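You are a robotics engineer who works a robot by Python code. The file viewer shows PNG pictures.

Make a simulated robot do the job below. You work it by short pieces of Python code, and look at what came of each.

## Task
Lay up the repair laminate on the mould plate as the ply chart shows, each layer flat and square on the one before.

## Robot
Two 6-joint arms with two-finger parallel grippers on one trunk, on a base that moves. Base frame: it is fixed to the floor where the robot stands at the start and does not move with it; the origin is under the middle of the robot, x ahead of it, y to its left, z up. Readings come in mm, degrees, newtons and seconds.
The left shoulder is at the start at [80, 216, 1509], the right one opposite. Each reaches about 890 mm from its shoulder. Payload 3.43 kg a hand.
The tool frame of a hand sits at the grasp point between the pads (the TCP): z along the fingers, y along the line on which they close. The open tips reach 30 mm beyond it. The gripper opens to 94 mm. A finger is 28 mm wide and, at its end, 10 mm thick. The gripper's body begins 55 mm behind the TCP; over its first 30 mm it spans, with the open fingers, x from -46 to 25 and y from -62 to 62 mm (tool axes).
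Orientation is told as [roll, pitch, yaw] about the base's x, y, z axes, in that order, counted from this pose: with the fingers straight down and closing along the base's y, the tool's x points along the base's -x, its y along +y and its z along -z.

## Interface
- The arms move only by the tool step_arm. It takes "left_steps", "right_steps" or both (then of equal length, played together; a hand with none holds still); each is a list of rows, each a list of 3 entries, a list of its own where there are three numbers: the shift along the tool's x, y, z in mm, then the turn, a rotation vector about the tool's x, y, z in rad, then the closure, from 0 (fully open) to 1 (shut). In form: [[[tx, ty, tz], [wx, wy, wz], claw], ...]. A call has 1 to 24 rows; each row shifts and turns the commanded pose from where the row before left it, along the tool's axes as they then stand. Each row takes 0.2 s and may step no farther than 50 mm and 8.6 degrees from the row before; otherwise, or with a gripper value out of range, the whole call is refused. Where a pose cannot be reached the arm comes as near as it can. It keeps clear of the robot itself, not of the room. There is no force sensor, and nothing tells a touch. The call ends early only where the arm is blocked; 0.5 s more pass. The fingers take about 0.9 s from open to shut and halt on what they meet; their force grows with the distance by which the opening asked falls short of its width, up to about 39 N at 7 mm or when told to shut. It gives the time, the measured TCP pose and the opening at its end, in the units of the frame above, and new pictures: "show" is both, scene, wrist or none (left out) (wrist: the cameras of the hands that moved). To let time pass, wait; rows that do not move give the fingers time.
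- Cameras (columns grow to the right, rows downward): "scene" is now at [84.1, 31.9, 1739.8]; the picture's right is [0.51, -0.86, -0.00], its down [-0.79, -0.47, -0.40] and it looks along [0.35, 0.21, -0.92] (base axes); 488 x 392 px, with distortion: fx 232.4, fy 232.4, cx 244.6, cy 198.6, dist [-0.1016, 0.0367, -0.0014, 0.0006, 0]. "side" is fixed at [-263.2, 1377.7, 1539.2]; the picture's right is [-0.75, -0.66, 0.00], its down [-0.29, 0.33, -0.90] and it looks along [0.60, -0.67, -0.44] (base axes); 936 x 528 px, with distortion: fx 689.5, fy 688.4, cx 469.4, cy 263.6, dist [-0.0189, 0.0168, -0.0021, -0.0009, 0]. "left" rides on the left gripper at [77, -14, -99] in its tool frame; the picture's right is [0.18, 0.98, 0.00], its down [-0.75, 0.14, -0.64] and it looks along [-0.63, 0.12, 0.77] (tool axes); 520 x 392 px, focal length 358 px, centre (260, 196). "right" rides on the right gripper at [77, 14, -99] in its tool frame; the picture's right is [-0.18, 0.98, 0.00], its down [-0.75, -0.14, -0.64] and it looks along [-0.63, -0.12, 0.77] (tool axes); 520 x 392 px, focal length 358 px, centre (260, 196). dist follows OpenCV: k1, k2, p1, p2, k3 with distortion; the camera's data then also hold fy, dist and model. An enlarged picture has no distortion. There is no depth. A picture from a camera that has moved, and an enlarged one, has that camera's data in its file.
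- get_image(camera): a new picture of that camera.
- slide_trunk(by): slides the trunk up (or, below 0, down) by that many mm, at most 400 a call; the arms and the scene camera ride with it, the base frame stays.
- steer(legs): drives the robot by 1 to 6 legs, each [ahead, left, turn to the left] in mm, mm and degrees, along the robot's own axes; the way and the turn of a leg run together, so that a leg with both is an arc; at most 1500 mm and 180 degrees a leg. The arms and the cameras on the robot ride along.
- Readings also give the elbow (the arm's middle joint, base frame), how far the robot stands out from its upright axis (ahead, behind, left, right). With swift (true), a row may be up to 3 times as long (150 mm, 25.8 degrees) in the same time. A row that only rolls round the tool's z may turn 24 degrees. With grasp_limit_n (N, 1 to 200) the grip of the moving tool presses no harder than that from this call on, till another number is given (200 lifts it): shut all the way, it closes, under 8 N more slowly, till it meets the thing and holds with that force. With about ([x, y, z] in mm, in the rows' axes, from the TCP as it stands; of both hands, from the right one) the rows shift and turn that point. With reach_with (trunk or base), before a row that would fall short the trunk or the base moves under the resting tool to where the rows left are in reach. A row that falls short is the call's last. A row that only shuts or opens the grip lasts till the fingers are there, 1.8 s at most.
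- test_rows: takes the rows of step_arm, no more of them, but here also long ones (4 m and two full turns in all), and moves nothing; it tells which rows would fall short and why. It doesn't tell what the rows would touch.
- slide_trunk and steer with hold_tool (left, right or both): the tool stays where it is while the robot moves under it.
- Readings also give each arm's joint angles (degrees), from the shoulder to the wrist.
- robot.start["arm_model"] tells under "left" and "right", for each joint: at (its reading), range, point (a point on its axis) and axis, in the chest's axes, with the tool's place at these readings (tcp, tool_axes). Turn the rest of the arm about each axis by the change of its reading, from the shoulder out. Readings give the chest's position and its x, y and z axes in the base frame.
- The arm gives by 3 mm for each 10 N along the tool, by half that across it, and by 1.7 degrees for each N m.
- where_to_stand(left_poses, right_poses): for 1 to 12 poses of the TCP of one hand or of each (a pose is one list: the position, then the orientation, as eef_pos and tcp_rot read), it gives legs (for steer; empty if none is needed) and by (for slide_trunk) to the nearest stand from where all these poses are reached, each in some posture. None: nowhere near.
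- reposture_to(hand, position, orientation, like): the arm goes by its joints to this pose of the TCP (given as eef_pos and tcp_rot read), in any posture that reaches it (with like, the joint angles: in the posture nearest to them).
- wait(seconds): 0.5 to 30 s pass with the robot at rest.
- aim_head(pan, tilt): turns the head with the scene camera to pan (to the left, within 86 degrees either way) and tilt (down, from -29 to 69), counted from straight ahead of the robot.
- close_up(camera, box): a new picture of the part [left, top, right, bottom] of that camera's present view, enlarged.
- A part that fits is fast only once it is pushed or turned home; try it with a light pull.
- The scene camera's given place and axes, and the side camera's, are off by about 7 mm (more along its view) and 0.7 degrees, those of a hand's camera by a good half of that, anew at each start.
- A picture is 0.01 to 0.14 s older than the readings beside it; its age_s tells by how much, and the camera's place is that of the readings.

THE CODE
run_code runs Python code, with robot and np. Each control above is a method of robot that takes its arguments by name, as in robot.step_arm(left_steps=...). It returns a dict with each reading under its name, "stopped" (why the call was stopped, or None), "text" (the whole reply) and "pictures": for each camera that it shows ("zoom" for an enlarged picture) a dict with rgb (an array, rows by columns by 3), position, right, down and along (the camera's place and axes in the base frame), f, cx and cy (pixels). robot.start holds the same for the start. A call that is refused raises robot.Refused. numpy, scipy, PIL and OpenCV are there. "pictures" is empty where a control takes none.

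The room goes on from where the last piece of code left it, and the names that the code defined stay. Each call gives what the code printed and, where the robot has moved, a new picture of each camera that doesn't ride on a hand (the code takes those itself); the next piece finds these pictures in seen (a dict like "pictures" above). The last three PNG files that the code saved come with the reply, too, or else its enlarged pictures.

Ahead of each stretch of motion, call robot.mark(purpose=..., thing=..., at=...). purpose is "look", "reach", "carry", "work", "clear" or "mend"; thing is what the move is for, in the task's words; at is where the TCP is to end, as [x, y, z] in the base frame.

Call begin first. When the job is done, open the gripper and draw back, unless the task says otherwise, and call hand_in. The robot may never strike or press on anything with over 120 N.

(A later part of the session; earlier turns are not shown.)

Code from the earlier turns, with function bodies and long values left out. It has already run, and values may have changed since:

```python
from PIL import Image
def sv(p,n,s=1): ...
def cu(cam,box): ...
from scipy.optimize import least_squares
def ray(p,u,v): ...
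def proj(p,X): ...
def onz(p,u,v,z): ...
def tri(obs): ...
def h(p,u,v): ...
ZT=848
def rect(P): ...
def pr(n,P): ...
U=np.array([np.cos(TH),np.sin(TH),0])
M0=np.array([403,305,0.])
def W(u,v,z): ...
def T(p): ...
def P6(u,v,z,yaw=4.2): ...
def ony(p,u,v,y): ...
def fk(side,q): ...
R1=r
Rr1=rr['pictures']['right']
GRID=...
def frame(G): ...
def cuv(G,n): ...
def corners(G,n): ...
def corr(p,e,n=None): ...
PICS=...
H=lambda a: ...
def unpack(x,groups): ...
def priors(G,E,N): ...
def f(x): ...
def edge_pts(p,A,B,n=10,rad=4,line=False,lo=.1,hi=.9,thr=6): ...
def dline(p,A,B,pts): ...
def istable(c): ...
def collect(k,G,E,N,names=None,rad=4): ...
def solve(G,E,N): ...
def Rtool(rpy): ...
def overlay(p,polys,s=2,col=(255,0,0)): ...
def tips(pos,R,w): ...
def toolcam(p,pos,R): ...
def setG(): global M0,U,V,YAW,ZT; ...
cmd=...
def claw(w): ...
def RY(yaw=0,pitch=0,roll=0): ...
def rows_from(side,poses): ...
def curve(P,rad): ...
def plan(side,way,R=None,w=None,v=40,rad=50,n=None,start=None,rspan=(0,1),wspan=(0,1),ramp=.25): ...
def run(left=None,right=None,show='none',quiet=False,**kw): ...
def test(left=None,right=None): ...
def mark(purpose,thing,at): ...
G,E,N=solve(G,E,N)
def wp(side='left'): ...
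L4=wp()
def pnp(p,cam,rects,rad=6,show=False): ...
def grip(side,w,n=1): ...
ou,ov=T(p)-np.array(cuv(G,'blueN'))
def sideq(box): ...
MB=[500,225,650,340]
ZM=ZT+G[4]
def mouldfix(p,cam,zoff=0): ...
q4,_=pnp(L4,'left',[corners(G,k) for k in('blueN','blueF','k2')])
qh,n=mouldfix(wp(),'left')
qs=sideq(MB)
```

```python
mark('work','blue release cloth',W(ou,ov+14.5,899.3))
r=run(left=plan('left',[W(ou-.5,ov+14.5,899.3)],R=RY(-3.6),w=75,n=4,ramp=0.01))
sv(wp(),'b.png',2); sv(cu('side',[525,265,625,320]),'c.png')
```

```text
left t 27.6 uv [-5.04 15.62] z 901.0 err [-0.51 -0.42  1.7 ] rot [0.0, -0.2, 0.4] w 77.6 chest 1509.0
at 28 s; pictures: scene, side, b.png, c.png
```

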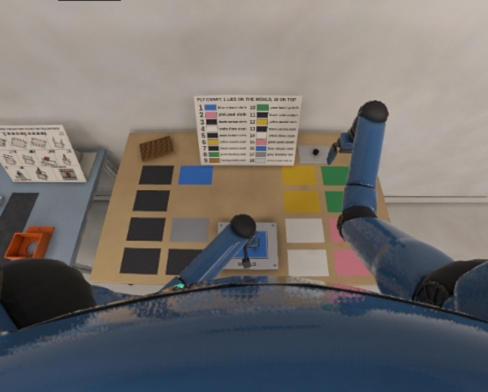

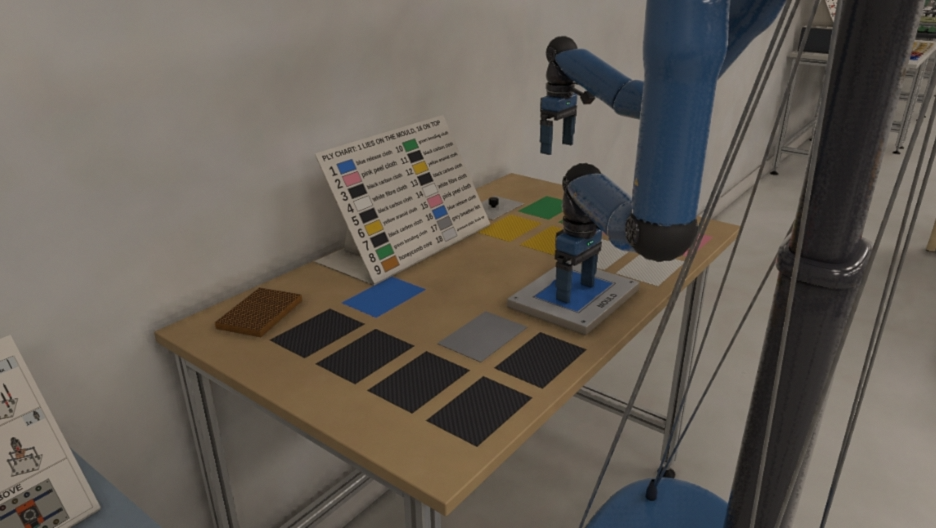

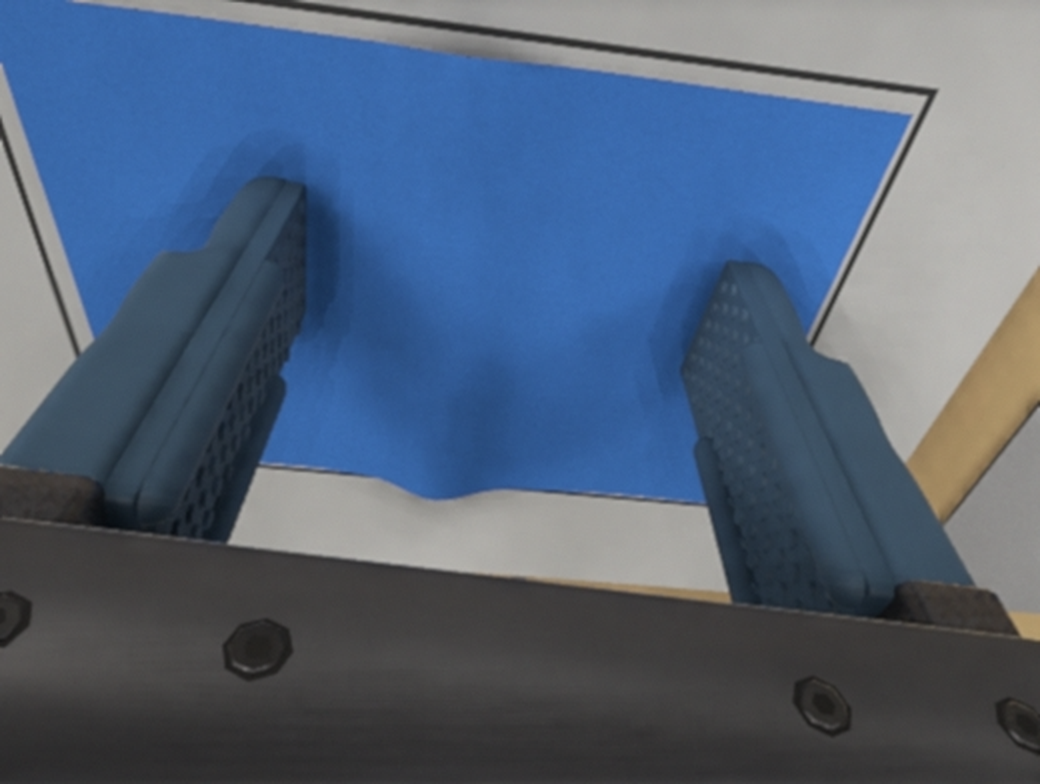

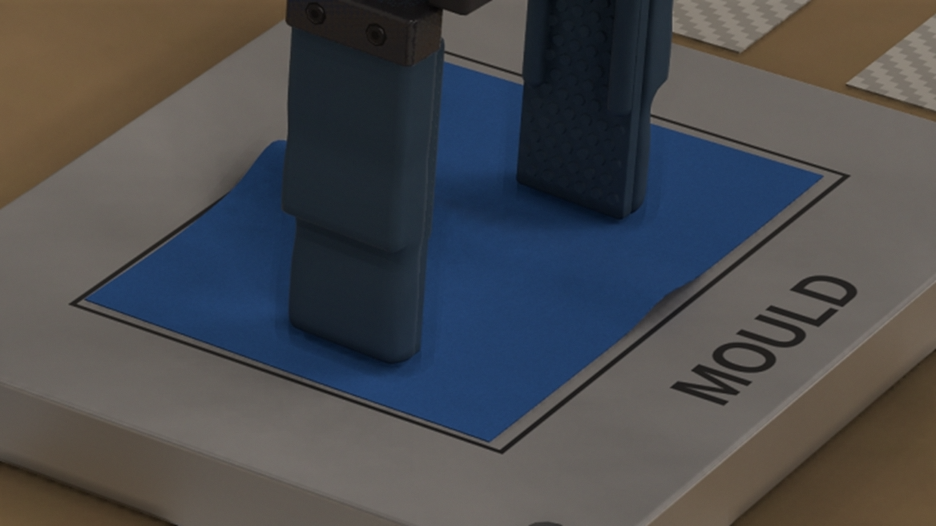

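```python
mark('clear','blue release cloth',W(ou,ov+14.5,940))
r=run(left=plan('left',[W(ou-.5,ov+14.5,940)],v=20))
sv(wp(),'b.png',2); sv(cu('side',[525,265,625,320]),'c.png')
```

```text
left t 28.7 uv [-4.66 15.39] z 941.9 err [-0.11 -0.62  1.9 ] rot [0.0, -0.2, 0.3] w 74.3 chest 1509.0
at 29 s; pictures: scene, side, b.png, c.png
```

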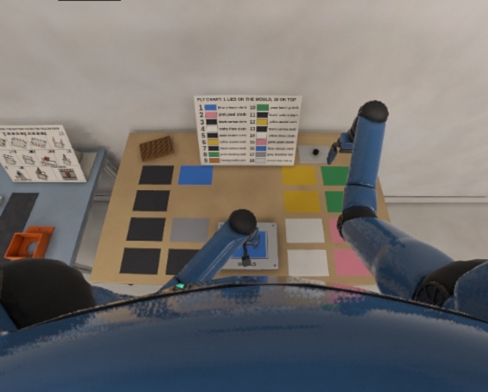

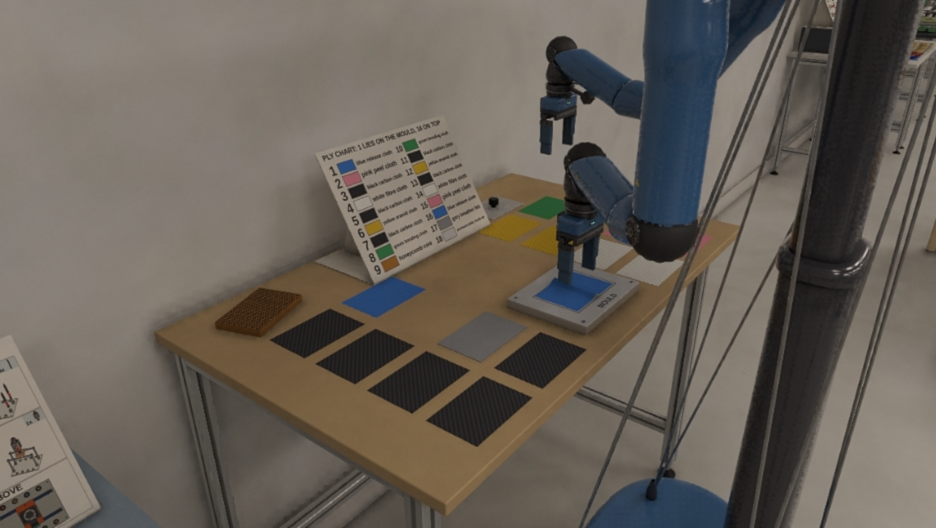

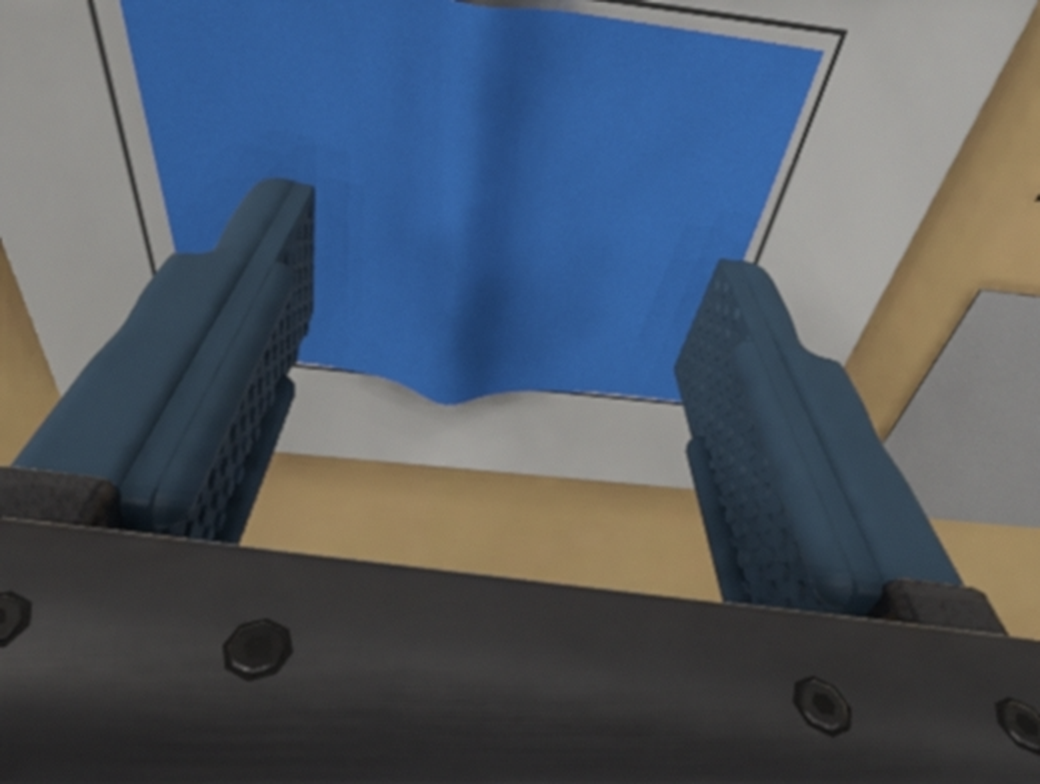

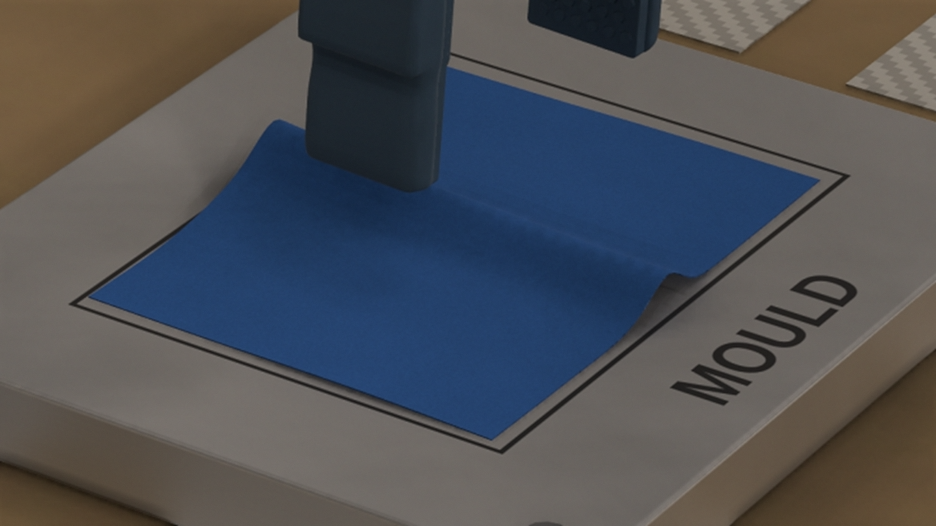

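```python
MB2=[525,265,625,320]
qs=sideq(MB2); qh,n=mouldfix(wp(),'left')
X,e=tri([(qs,277,121),(qh,*H((449,403)))]); print('far',T(X),X[2]-ZM,e)
def onu(p,a,u0):
    o,d=ray(p,*a); t=(u0-(o-M0)@U)/(d@U); X=o+t*d; return np.r_[T(X),X[2]-ZM]
print('near',onu(qs,(673,273),-48))
for nm,a in [('NL',(492,439)),('FL',(89,297)),('NR',(820,180))]: print('side',nm,T(onz(qs,*a,ZM+.5)))
r=robot.wait(seconds=6); print(r['time_s'])
sv(cu('side',MB2),'c.png')
```

```text
far [48.07  2.49] 15.686342712572127 [0.82 0.82]
near [-48.    -4.62   4.93]
side NL [-49.16  75.06]
side FL [50.46 73.65]
side NR [-49.5  -71.01]
34.7
at 35 s; pictures: scene, side, c.png
```

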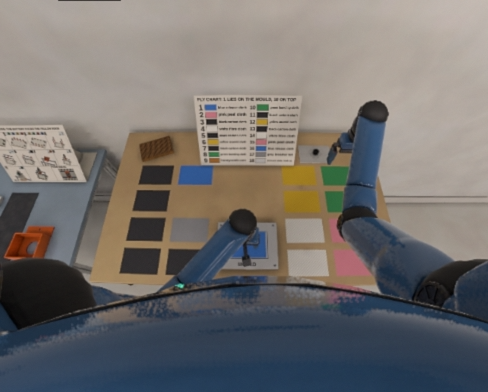

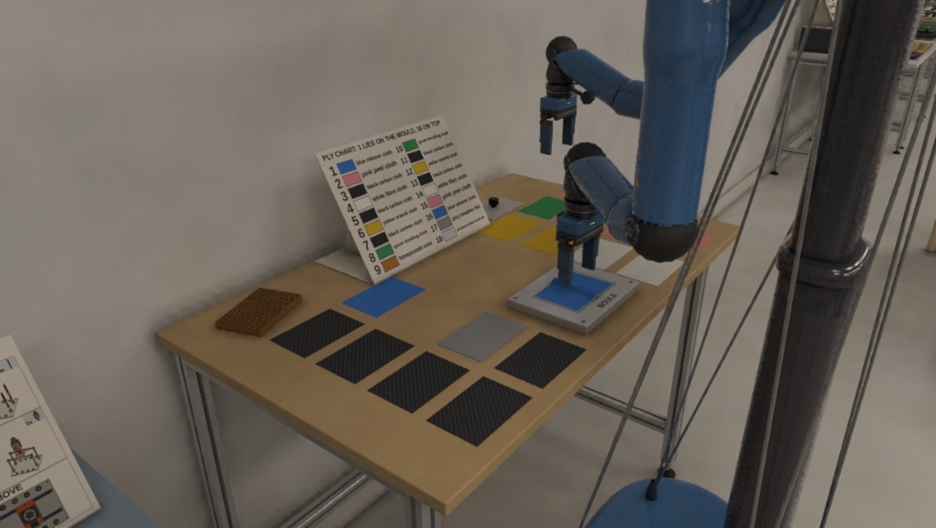

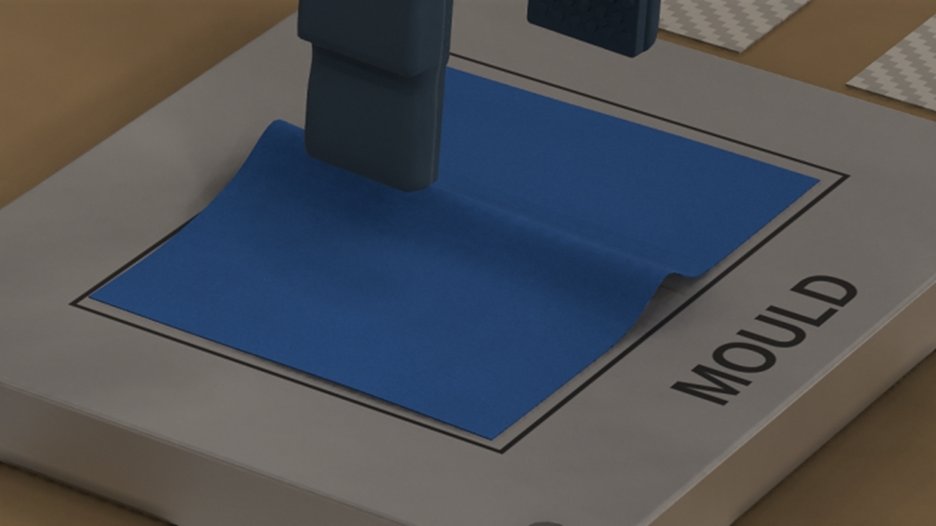

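```python
print('far top by hand cam',onu(qh,H((449,403)),50),'near top',onu(qh,H((470,0)),-49))
for a in [(122,0),(176,252),(823,51),(744,259),(298,361),(680,401)]: print(a,T(onz(qh,*H(a),ZM+.5)))
mark('work','blue release cloth',W(9,3,899.3))
r=run(left=plan('left',[W(9,3,915),W(9,3,899.0)],R=RY(0),v=15,rad=15,rspan=(0,.6)))
r=run(left=grip('left',83))
sv(wp(),'a.png',2); sv(cu('side',MB2),'b.png')
mark('clear','blue release cloth',W(9,3,940))
r=run(left=plan('left',[W(9,3,940)],v=20))
sv(cu('side',MB2),'c.png')
```

```text
far top by hand cam [50.    2.49 14.74] near top [-49.     0.07   9.4 ]
(122, 0) [-38.11 -70.86]
(176, 252) [ 20.25 -70.59]
(823, 51) [-46.89  74.65]
(744, 259) [ 3.5  74.31]
(298, 361) [ 52.22 -42.11]
(680, 401) [52.74 70.98]
left t 35.9 uv [8.   1.65] z 901.3 err [-0.9  -1.41  2.3 ] rot [0.0, -0.1, 4.0] w 74.3 chest 1509.1
left t 36.7 uv [8.43 2.02] z 901.3 err [-0.5  -1.01  2.3 ] rot [0.0, -0.1, 4.0] w 82.2 chest 1509.0
left t 37.7 uv [8.12 1.95] z 941.4 err [-0.8  -1.11  1.4 ] rot [0.0, -0.1, 4.0] w 82.2 chest 1509.0
at 38 s; pictures: scene, side, a.png, b.png, c.png
```

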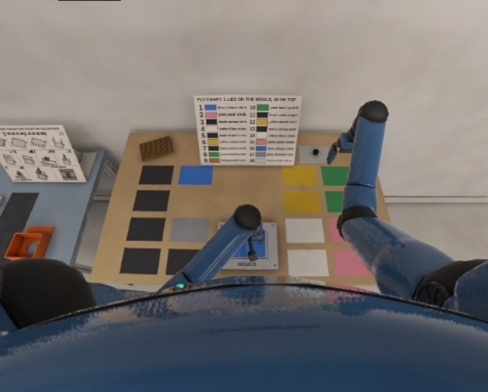

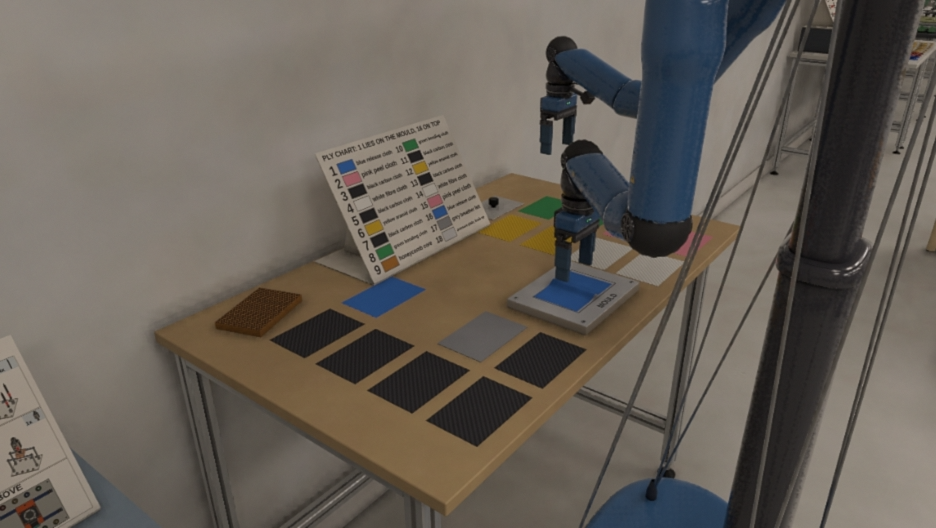

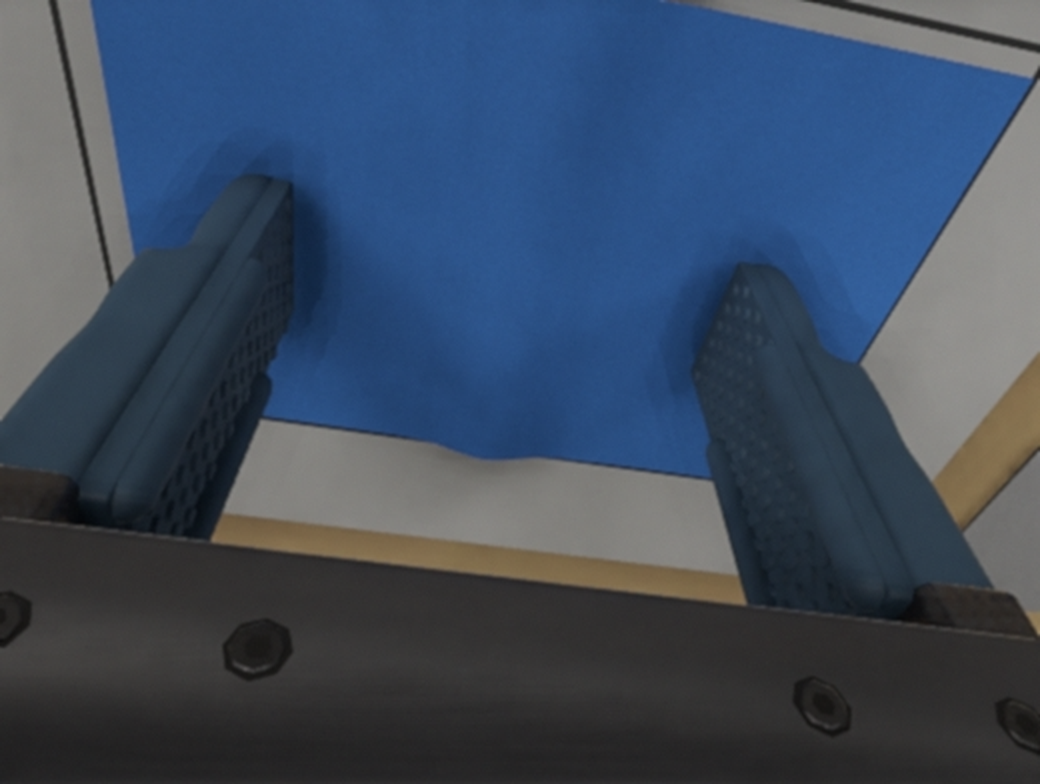

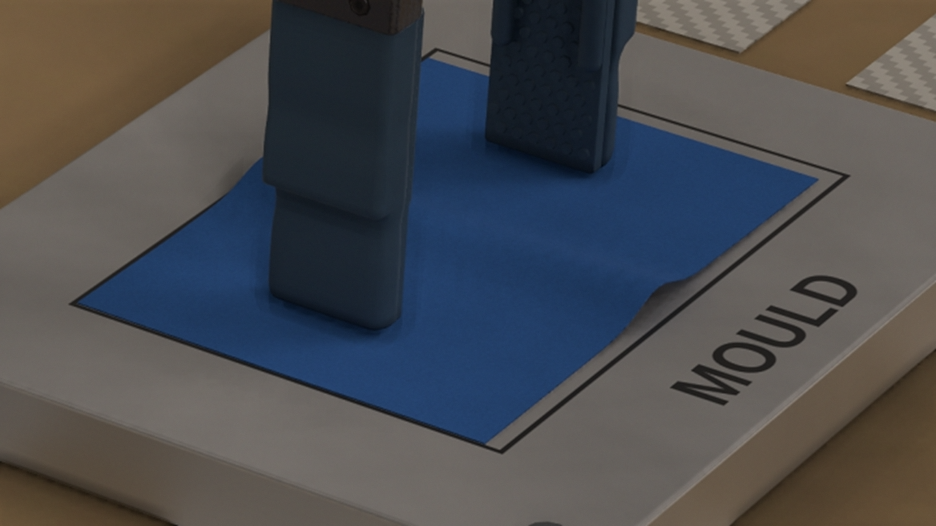

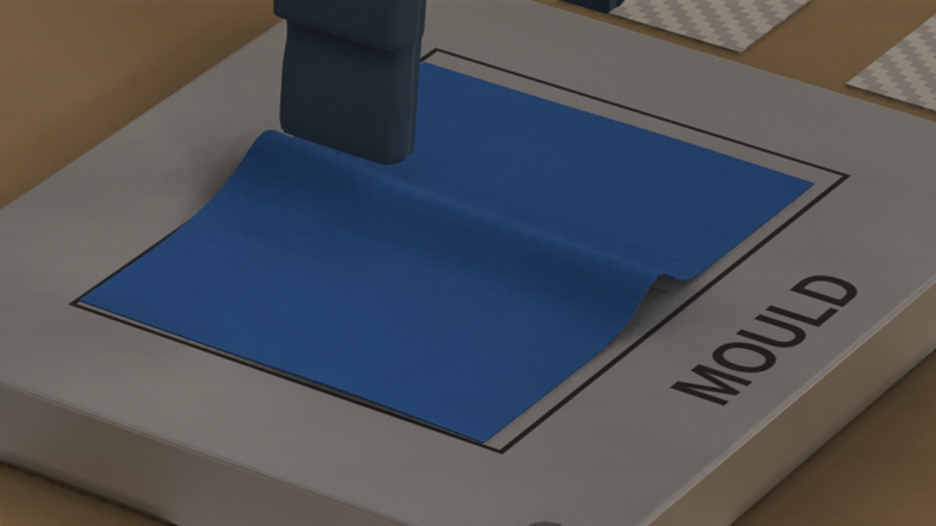

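```python
mark('work','blue release cloth',W(4.3,2.3,898.5))
pl=plan('left',[W(4.3,2.3,925)],R=RY(-90),w=2,n=14,ramp=.12)
pl+=plan('left',[W(4.3,2.3,898.5)],v=10,start=pl[-1])
print(test(left=pl))
r=run(left=pl)
sv(cu('side',MB2),'a.png')
r=run(left=grip('left',84))
sv(cu('side',MB2),'b.png')
mark('clear','blue release cloth',W(4.3,2.3,950))
r=run(left=plan('left',[W(4.3,2.3,950)],v=20))
sv(cu('side',MB2),'c.png')
```

```text
every row is in reach
left t 41.6 uv [5.58 0.12] z 900.8 err [ 1.44 -2.08  2.3 ] rot [-0.1, 0.0, -86.1] w 1.7 chest 1509.2
left t 42.9 uv [ 5.46 -0.27] z 900.6 err [ 1.34 -2.48  2.1 ] rot [-0.3, -0.2, -86.0] w 84.7 chest 1509.0
left t 44.0 uv [ 5.16 -0.15] z 951.3 err [ 1.04 -2.38  1.3 ] rot [0.1, -0.1, -86.0] w 84.2 chest 1509.0
at 44 s; pictures: scene, side, a.png, b.png, c.png
```

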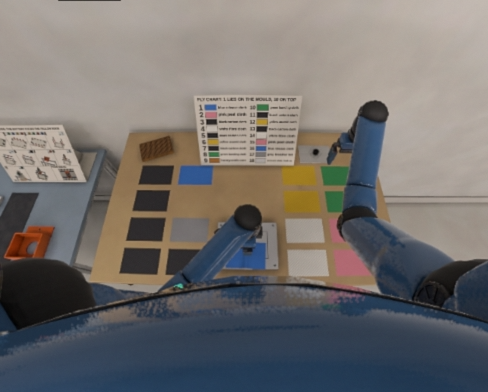

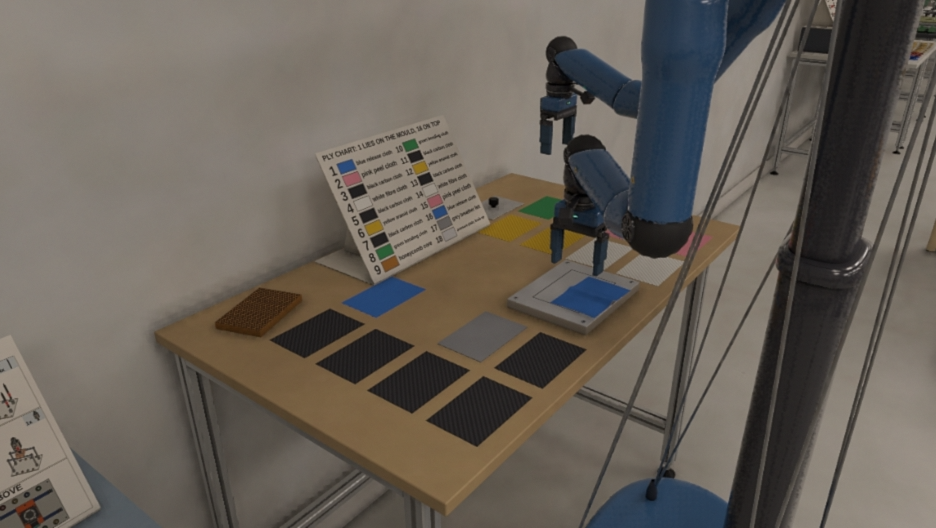

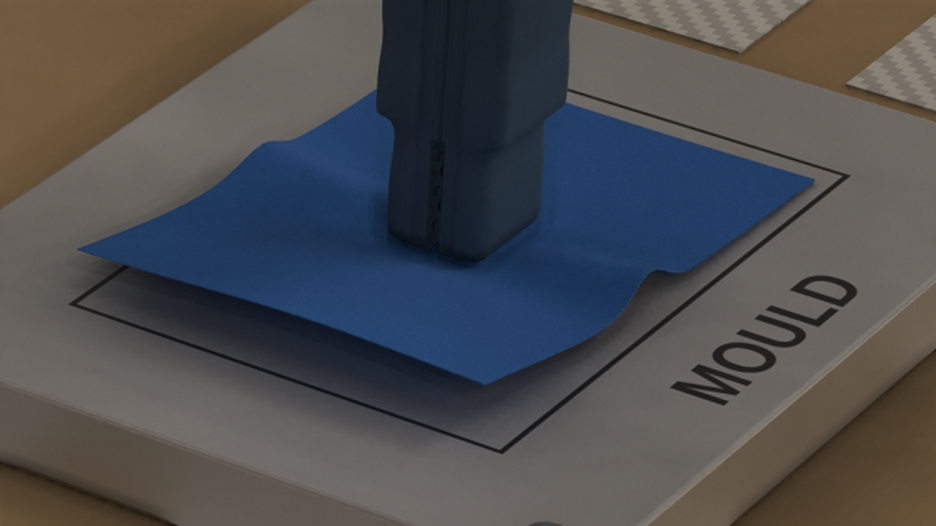

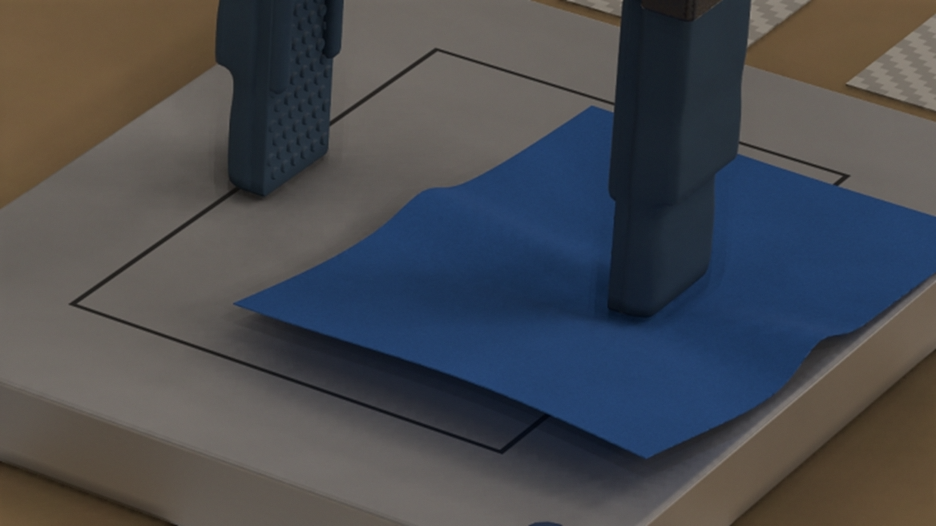

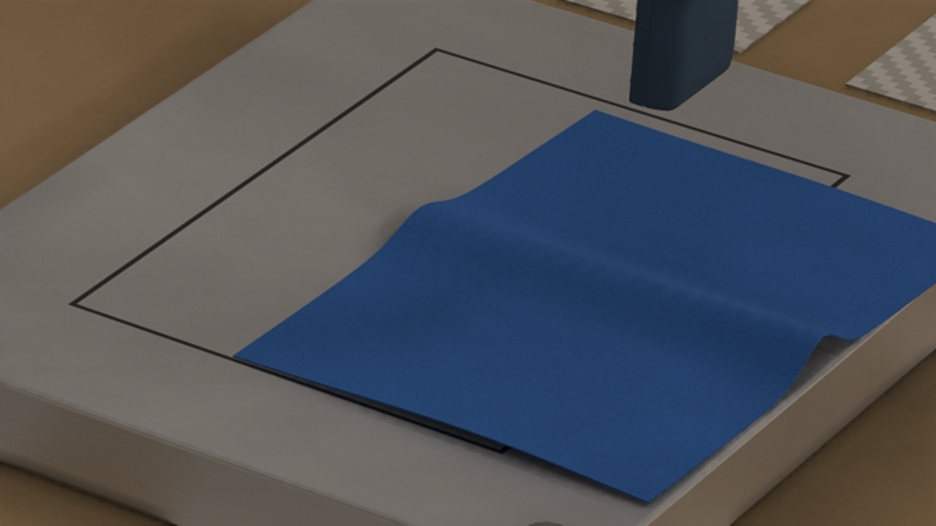

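```python
qs=sideq(MB2)
P={nm:T(onz(qs,*a,ZM+.5)) for nm,a in [('FL',(233,356)),('NL',(650,503)),('FR',(595,110))]}
print(P); 
c=(P['NL']+P['FR'])/2; print('centre',c,'yaw',np.degrees(np.arctan2(*(P['FL']-P['NL'])[::-1])),np.degrees(np.arctan2(-(P['FL']-P['FR'])[0],(P['FL']-P['FR'])[1])))
print('ridge far',onu(qs,(430,203),P['FL'][0]),'near',onu(qs,(828,335),P['NL'][0]))
sv(wp(),'a.png',2); sv(cu('side',[540,270,640,326]),'b.png')
```

```text
{'FL': array([12.02, 77.26]), 'NL': array([-87.66,  78.56]), 'FR': array([  7.18, -71.31])}
centre [-40.24   3.62] yaw -0.7494489415008837 -1.8666891351521586
ridge far [12.02 -5.03  2.72] near [-87.66   1.13   5.46]
at 44 s; pictures: a.png, b.png
```

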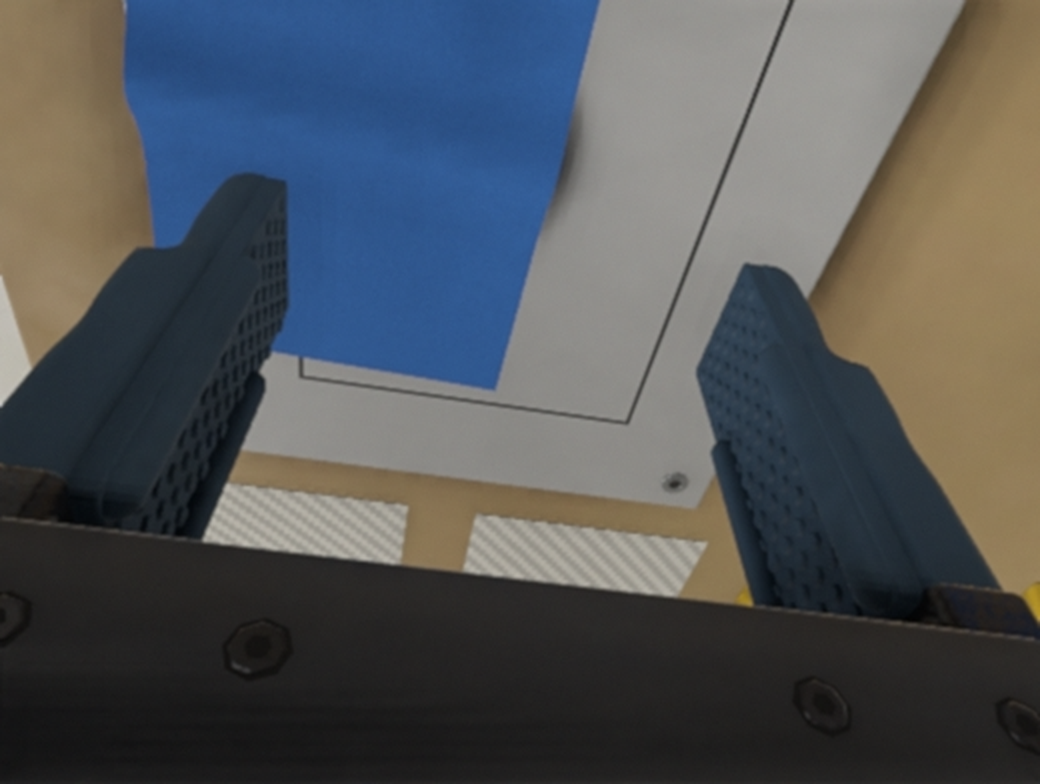

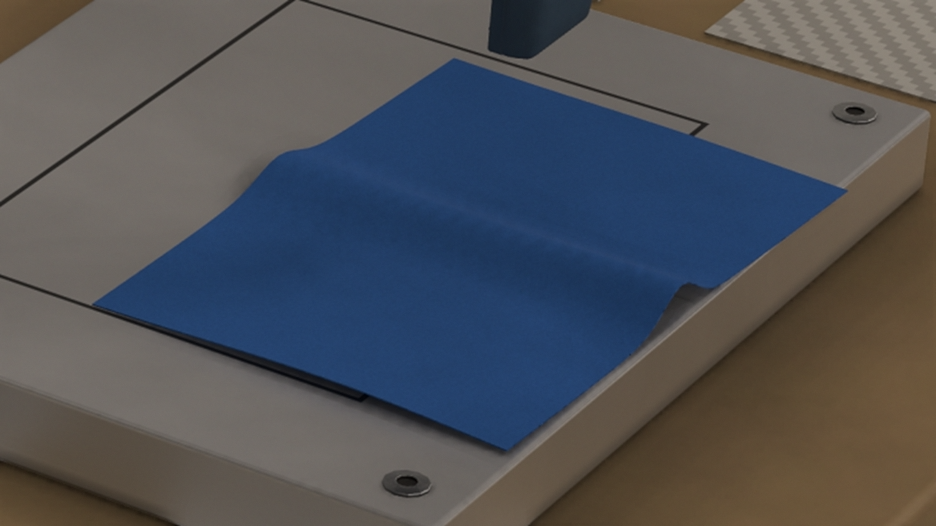

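```python
mark('mend','blue release cloth',W(.5,-.5,898.5))
pl=plan('left',[W(-40,3,925),W(-40,3,912)],R=RY(-91.3),w=58,v=18,rad=20)
r=run(left=pl,quiet=True)
r=run(left=plan('left',[W(-40,3,898.5)],v=8))
sv(cu('side',MB),'a.png')
r=run(left=plan('left',[W(.7,-.6,898.5)],R=RY(-90),v=10))
sv(cu('side',MB2),'b.png')
sv(wp(),'c.png',2)
```

```text
left t 46.3 uv [-41.48   0.87] z 900.3 err [-1.33 -2.23  1.8 ] rot [0.1, 0.0, -87.4] w 57.9 chest 1509.1
left t 47.8 uv [-0.49 -2.05] z 900.4 err [-1.08 -1.53  1.9 ] rot [-0.1, -0.3, -85.9] w 58.2 chest 1508.4
at 48 s; pictures: scene, side, a.png, b.png, c.png
```

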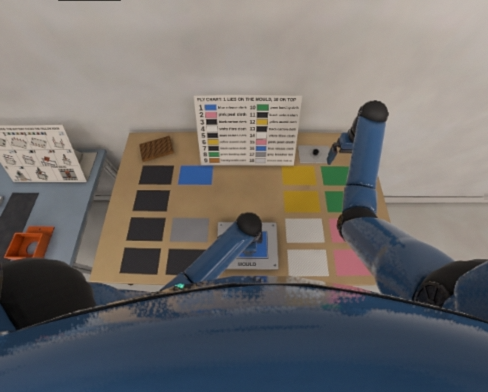

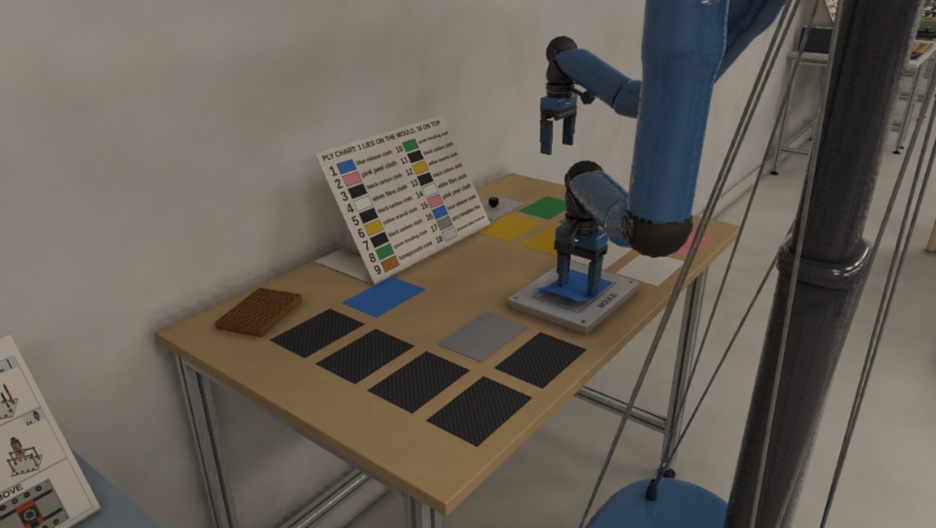

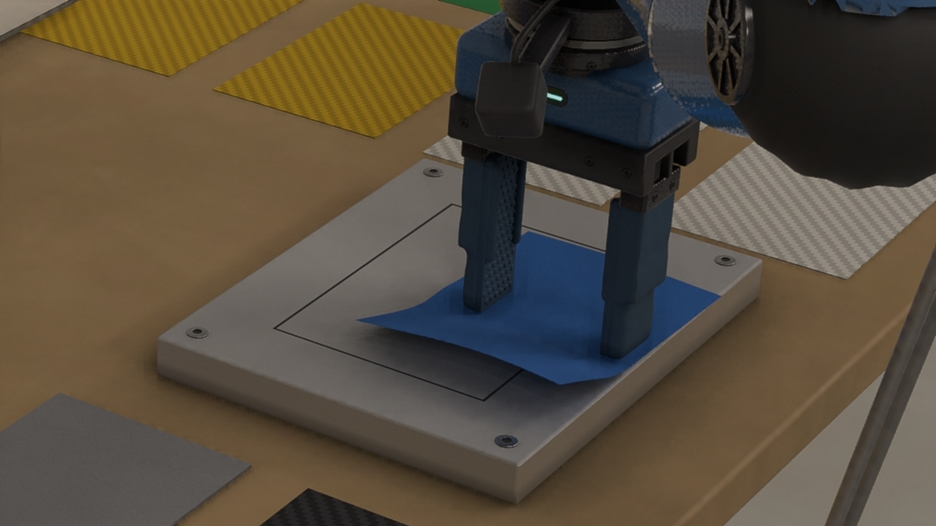

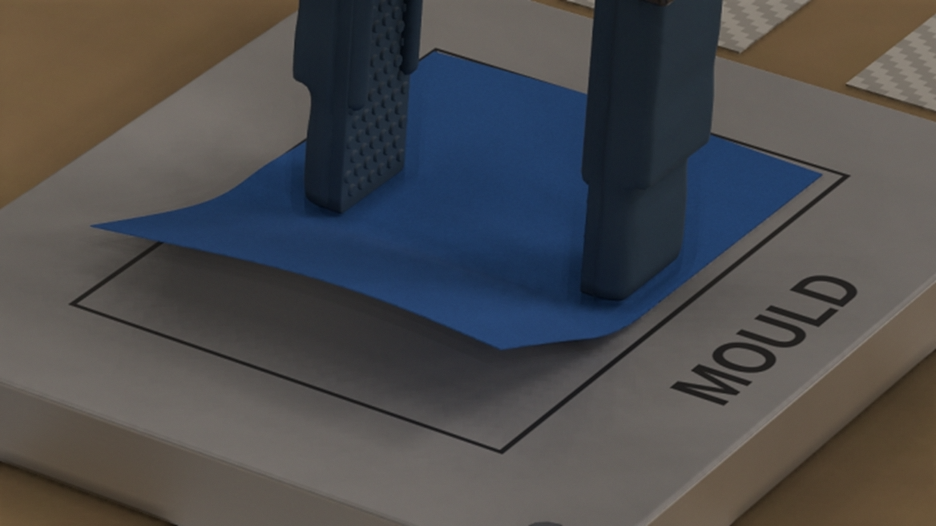

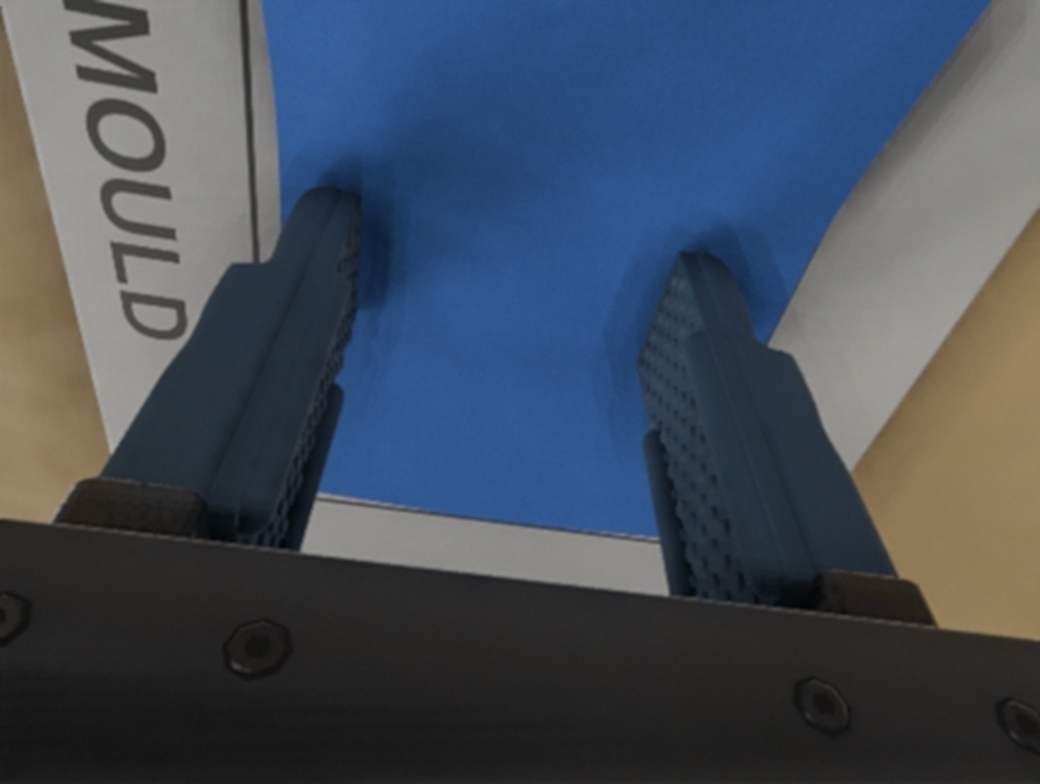

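```python
mark('clear','blue release cloth',W(20,200,985))
pl=plan('left',[W(.7,-.6,925)],v=12)
pl+=plan('left',[W(.7,-.6,975),W(30,230,985)],R=RY(0),w=50,start=pl[-1],rspan=(.05,1),rad=40,ramp=.15)
r=run(left=pl)
sv(cu('side',MB2),'b.png')
sv(cu('scene',[212,215,284,275]),'c.png',2)
```

```text
left t 52.1 uv [ 29.38 228.51] z 986.0 err [-0.51 -1.53  1.  ] rot [0.3, -0.1, 3.9] w 50.0 chest 1507.7
at 52 s; pictures: scene, side, b.png, c.png
```

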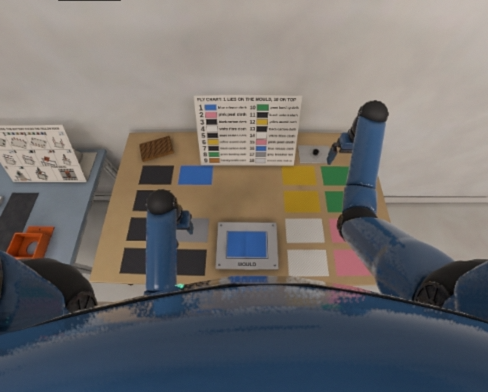

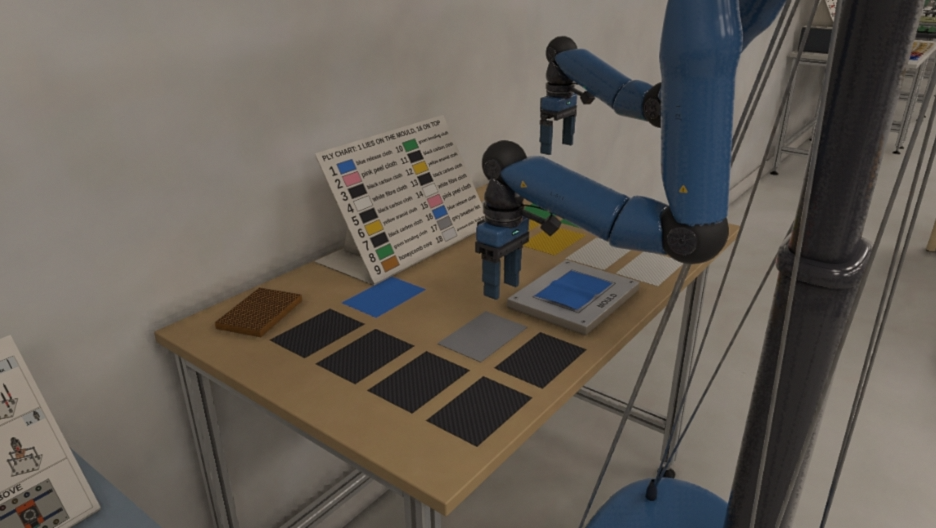

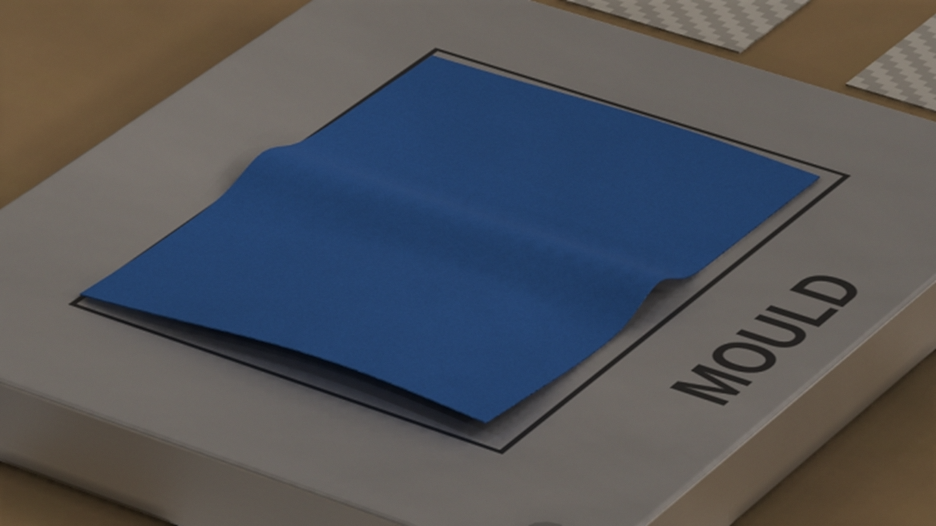

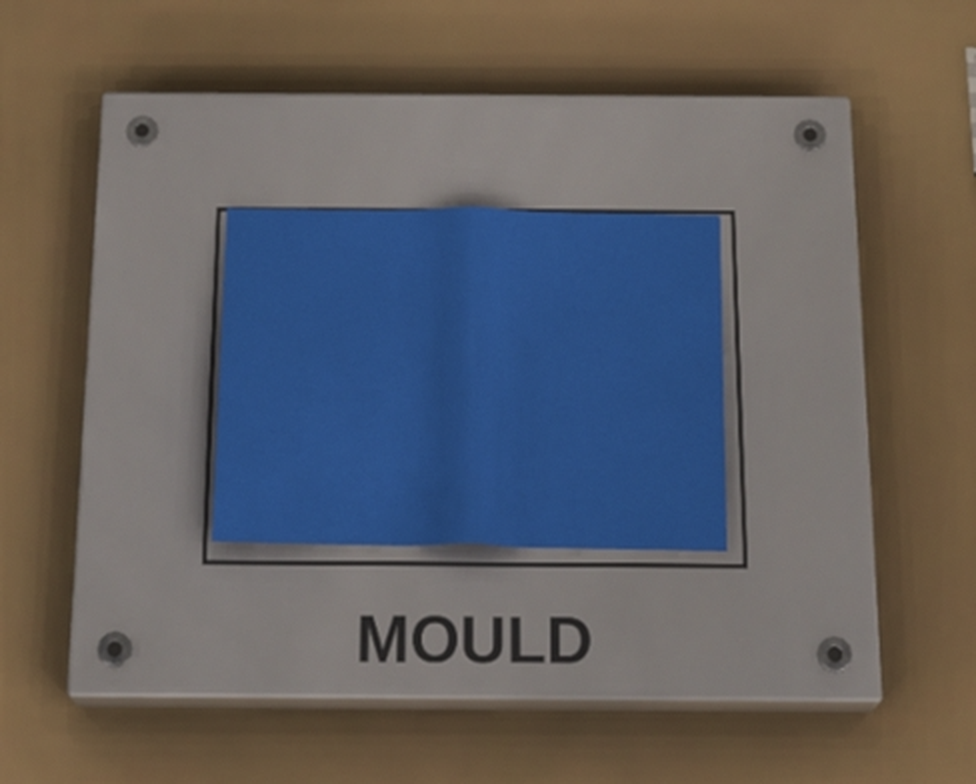

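```python
TIP={'left':np.array([74.3,11.8]),'right':np.array([68.5,-11.1])}
LEFT=set(GRID)-{'blueN'}
def near_rects(name):
    i,j=GRID[name]; return [corners(G,k) for k in LEFT if abs(GRID[k][0]-i)<=1 and GRID[k][1]*j>0]
def look_pick(side,name,save='a.png'):
    p=wp(side); q,n=pnp(p,side,near_rects(name),rad=9)
    tip=T(q['position'])+TIP[side]; hgt=q['position'][2]-ZT-123.4
    off=np.r_[tip-T(cmd[side][0]),cmd[side][0][2]-hgt]
    print('pnp',n,'tips-cloth',tip-cuv(G,name),'height',round(hgt,1),'tip-cmd, touch cmd z',off)
    if save: Image.fromarray(overlay(q,near_rects(name))).save(save)
    return off
u,v=cuv(G,'pinkF')
mark('reach','pink peel cloth',W(u+7,v,879))
pl=plan('right',[W(u+7,v,975),W(u+7,v,915)],R=RY(),w=50,rad=70)
r=run(right=pl)
off=look_pick('right','pinkF')
```

```text
right t 55.0 uv [  69.53 -410.77] z 915.8 err [-0.36 -0.66  0.8 ] rot [0.2, 0.1, 3.8] w 55.3 chest 1507.7
pnp [ 2.39 -1.49 -0.58 -0.02  0.35 -0.08] tips-cloth [ 4.01 -3.55] height 33.5 tip-cmd, touch cmd z [ -2.99  -3.55 881.45]
at 55 s; pictures: scene, side, a.png
```

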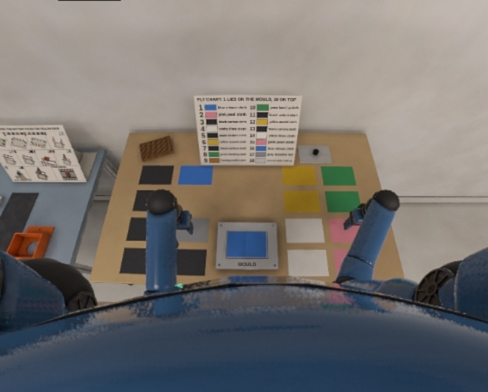

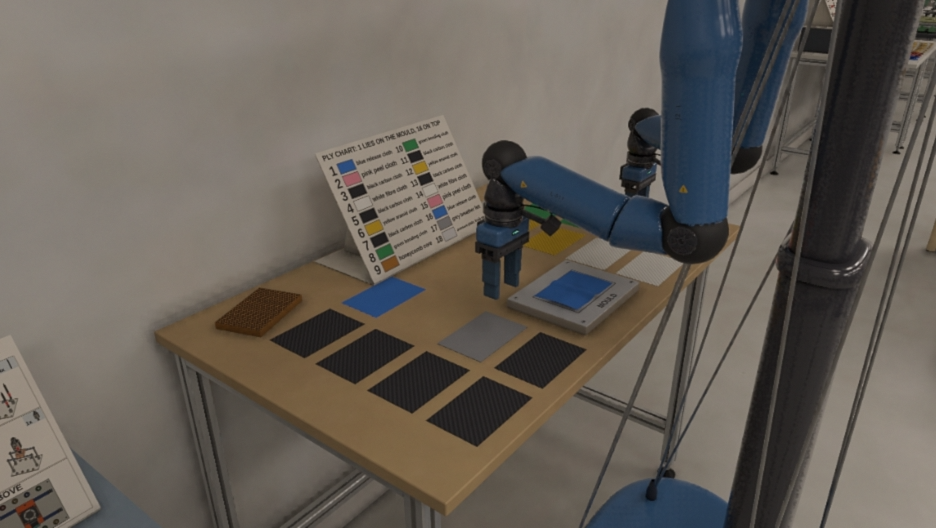

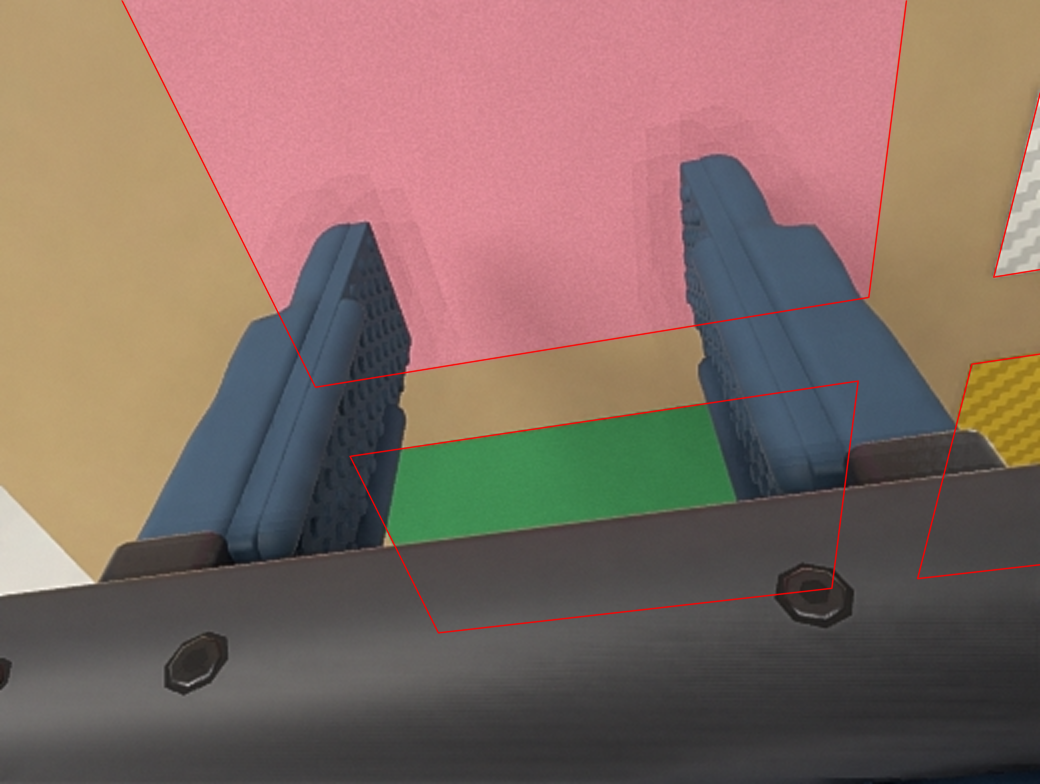

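```python
PICS['R2']=('right',wp('right')); 
qq,nn=pnp(PICS['R2'][1],'right',near_rects('pinkF'),rad=9); N['R2']=nn
collect('R2',G,E,N,names=['pinkF','greenN','yelN','whiteF'],rad=4)
G0=G.copy(); E0=dict(E)
G1,E1,N1=solve(G,E,N); print(G1-G); print(E1['right'],E['right'],N1['R2'],N1['R1'])
E['right']=E1['right']+0; N['R2']=N1['R2']; N['R1']=N1['R1']
q=toolcam(corr(Rr1,E['right']),np.array(R1['right_eef_pos']),Rtool(R1['right_tcp_rot'])); xs=[]
for a,b in [((270,241),(795,143)),((322,355),(790,280))]:
    xs.append(least_squares(lambda x:np.r_[proj(q,[x[0],x[1]-48.2,x[2]])[0]-H(a),proj(q,[x[0],x[1]+48.2,x[2]])[0]-H(b)],[0,0,30]).x)
d=np.mean(xs,0)-q['position']; print('tip rel cam',d); TIP['right']=np.array([-d[0],d[1]])
off=look_pick('right','pinkF',None)
u,v=cuv(G,'pinkF'); pk=np.array([u,v])-off[:2]
r=run(right=plan('right',[W(*pk,900),W(*pk,878.3)],v=12,rad=8))
look_pick('right','pinkF','a.png')
```

```text
rms 0.31707820732130576 sd [1.6  1.49 0.1  1.77 0.12]
[-0.44  0.21 -0.03  0.09 -0.    0.01  0.02 -0.    0.    0.    0.01]
[-3.95  4.11  4.34 -0.06 -0.49  0.4 ] [-3.5   3.72  3.78 -0.21 -0.39  0.34] [ 0.42 -0.78 -0.51 -0.02  0.01 -0.03] [ 0.31  0.06  0.53  0.01 -0.02 -0.01]
tip rel cam [-68.17 -11.33 121.71]
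pnp [ 1.32 -0.84 -0.52 -0.02  0.07 -0.04] tips-cloth [ 3.22 -3.63] height 33.4 tip-cmd, touch cmd z [ -3.78  -3.63 881.57]
right t 56.4 uv [  66.   -408.31] z 881.0 err [-0.59 -1.85  2.7 ] rot [0.0, -0.2, 3.7] w 49.7 chest 1508.6
pnp [ 1.75 -0.32  0.55  0.01  0.34 -0.01] tips-cloth [0.53 0.3 ] height -0.7 tip-cmd, touch cmd z [ -3.25  -3.33 878.97]
at 56 s; pictures: scene, side, a.png
```

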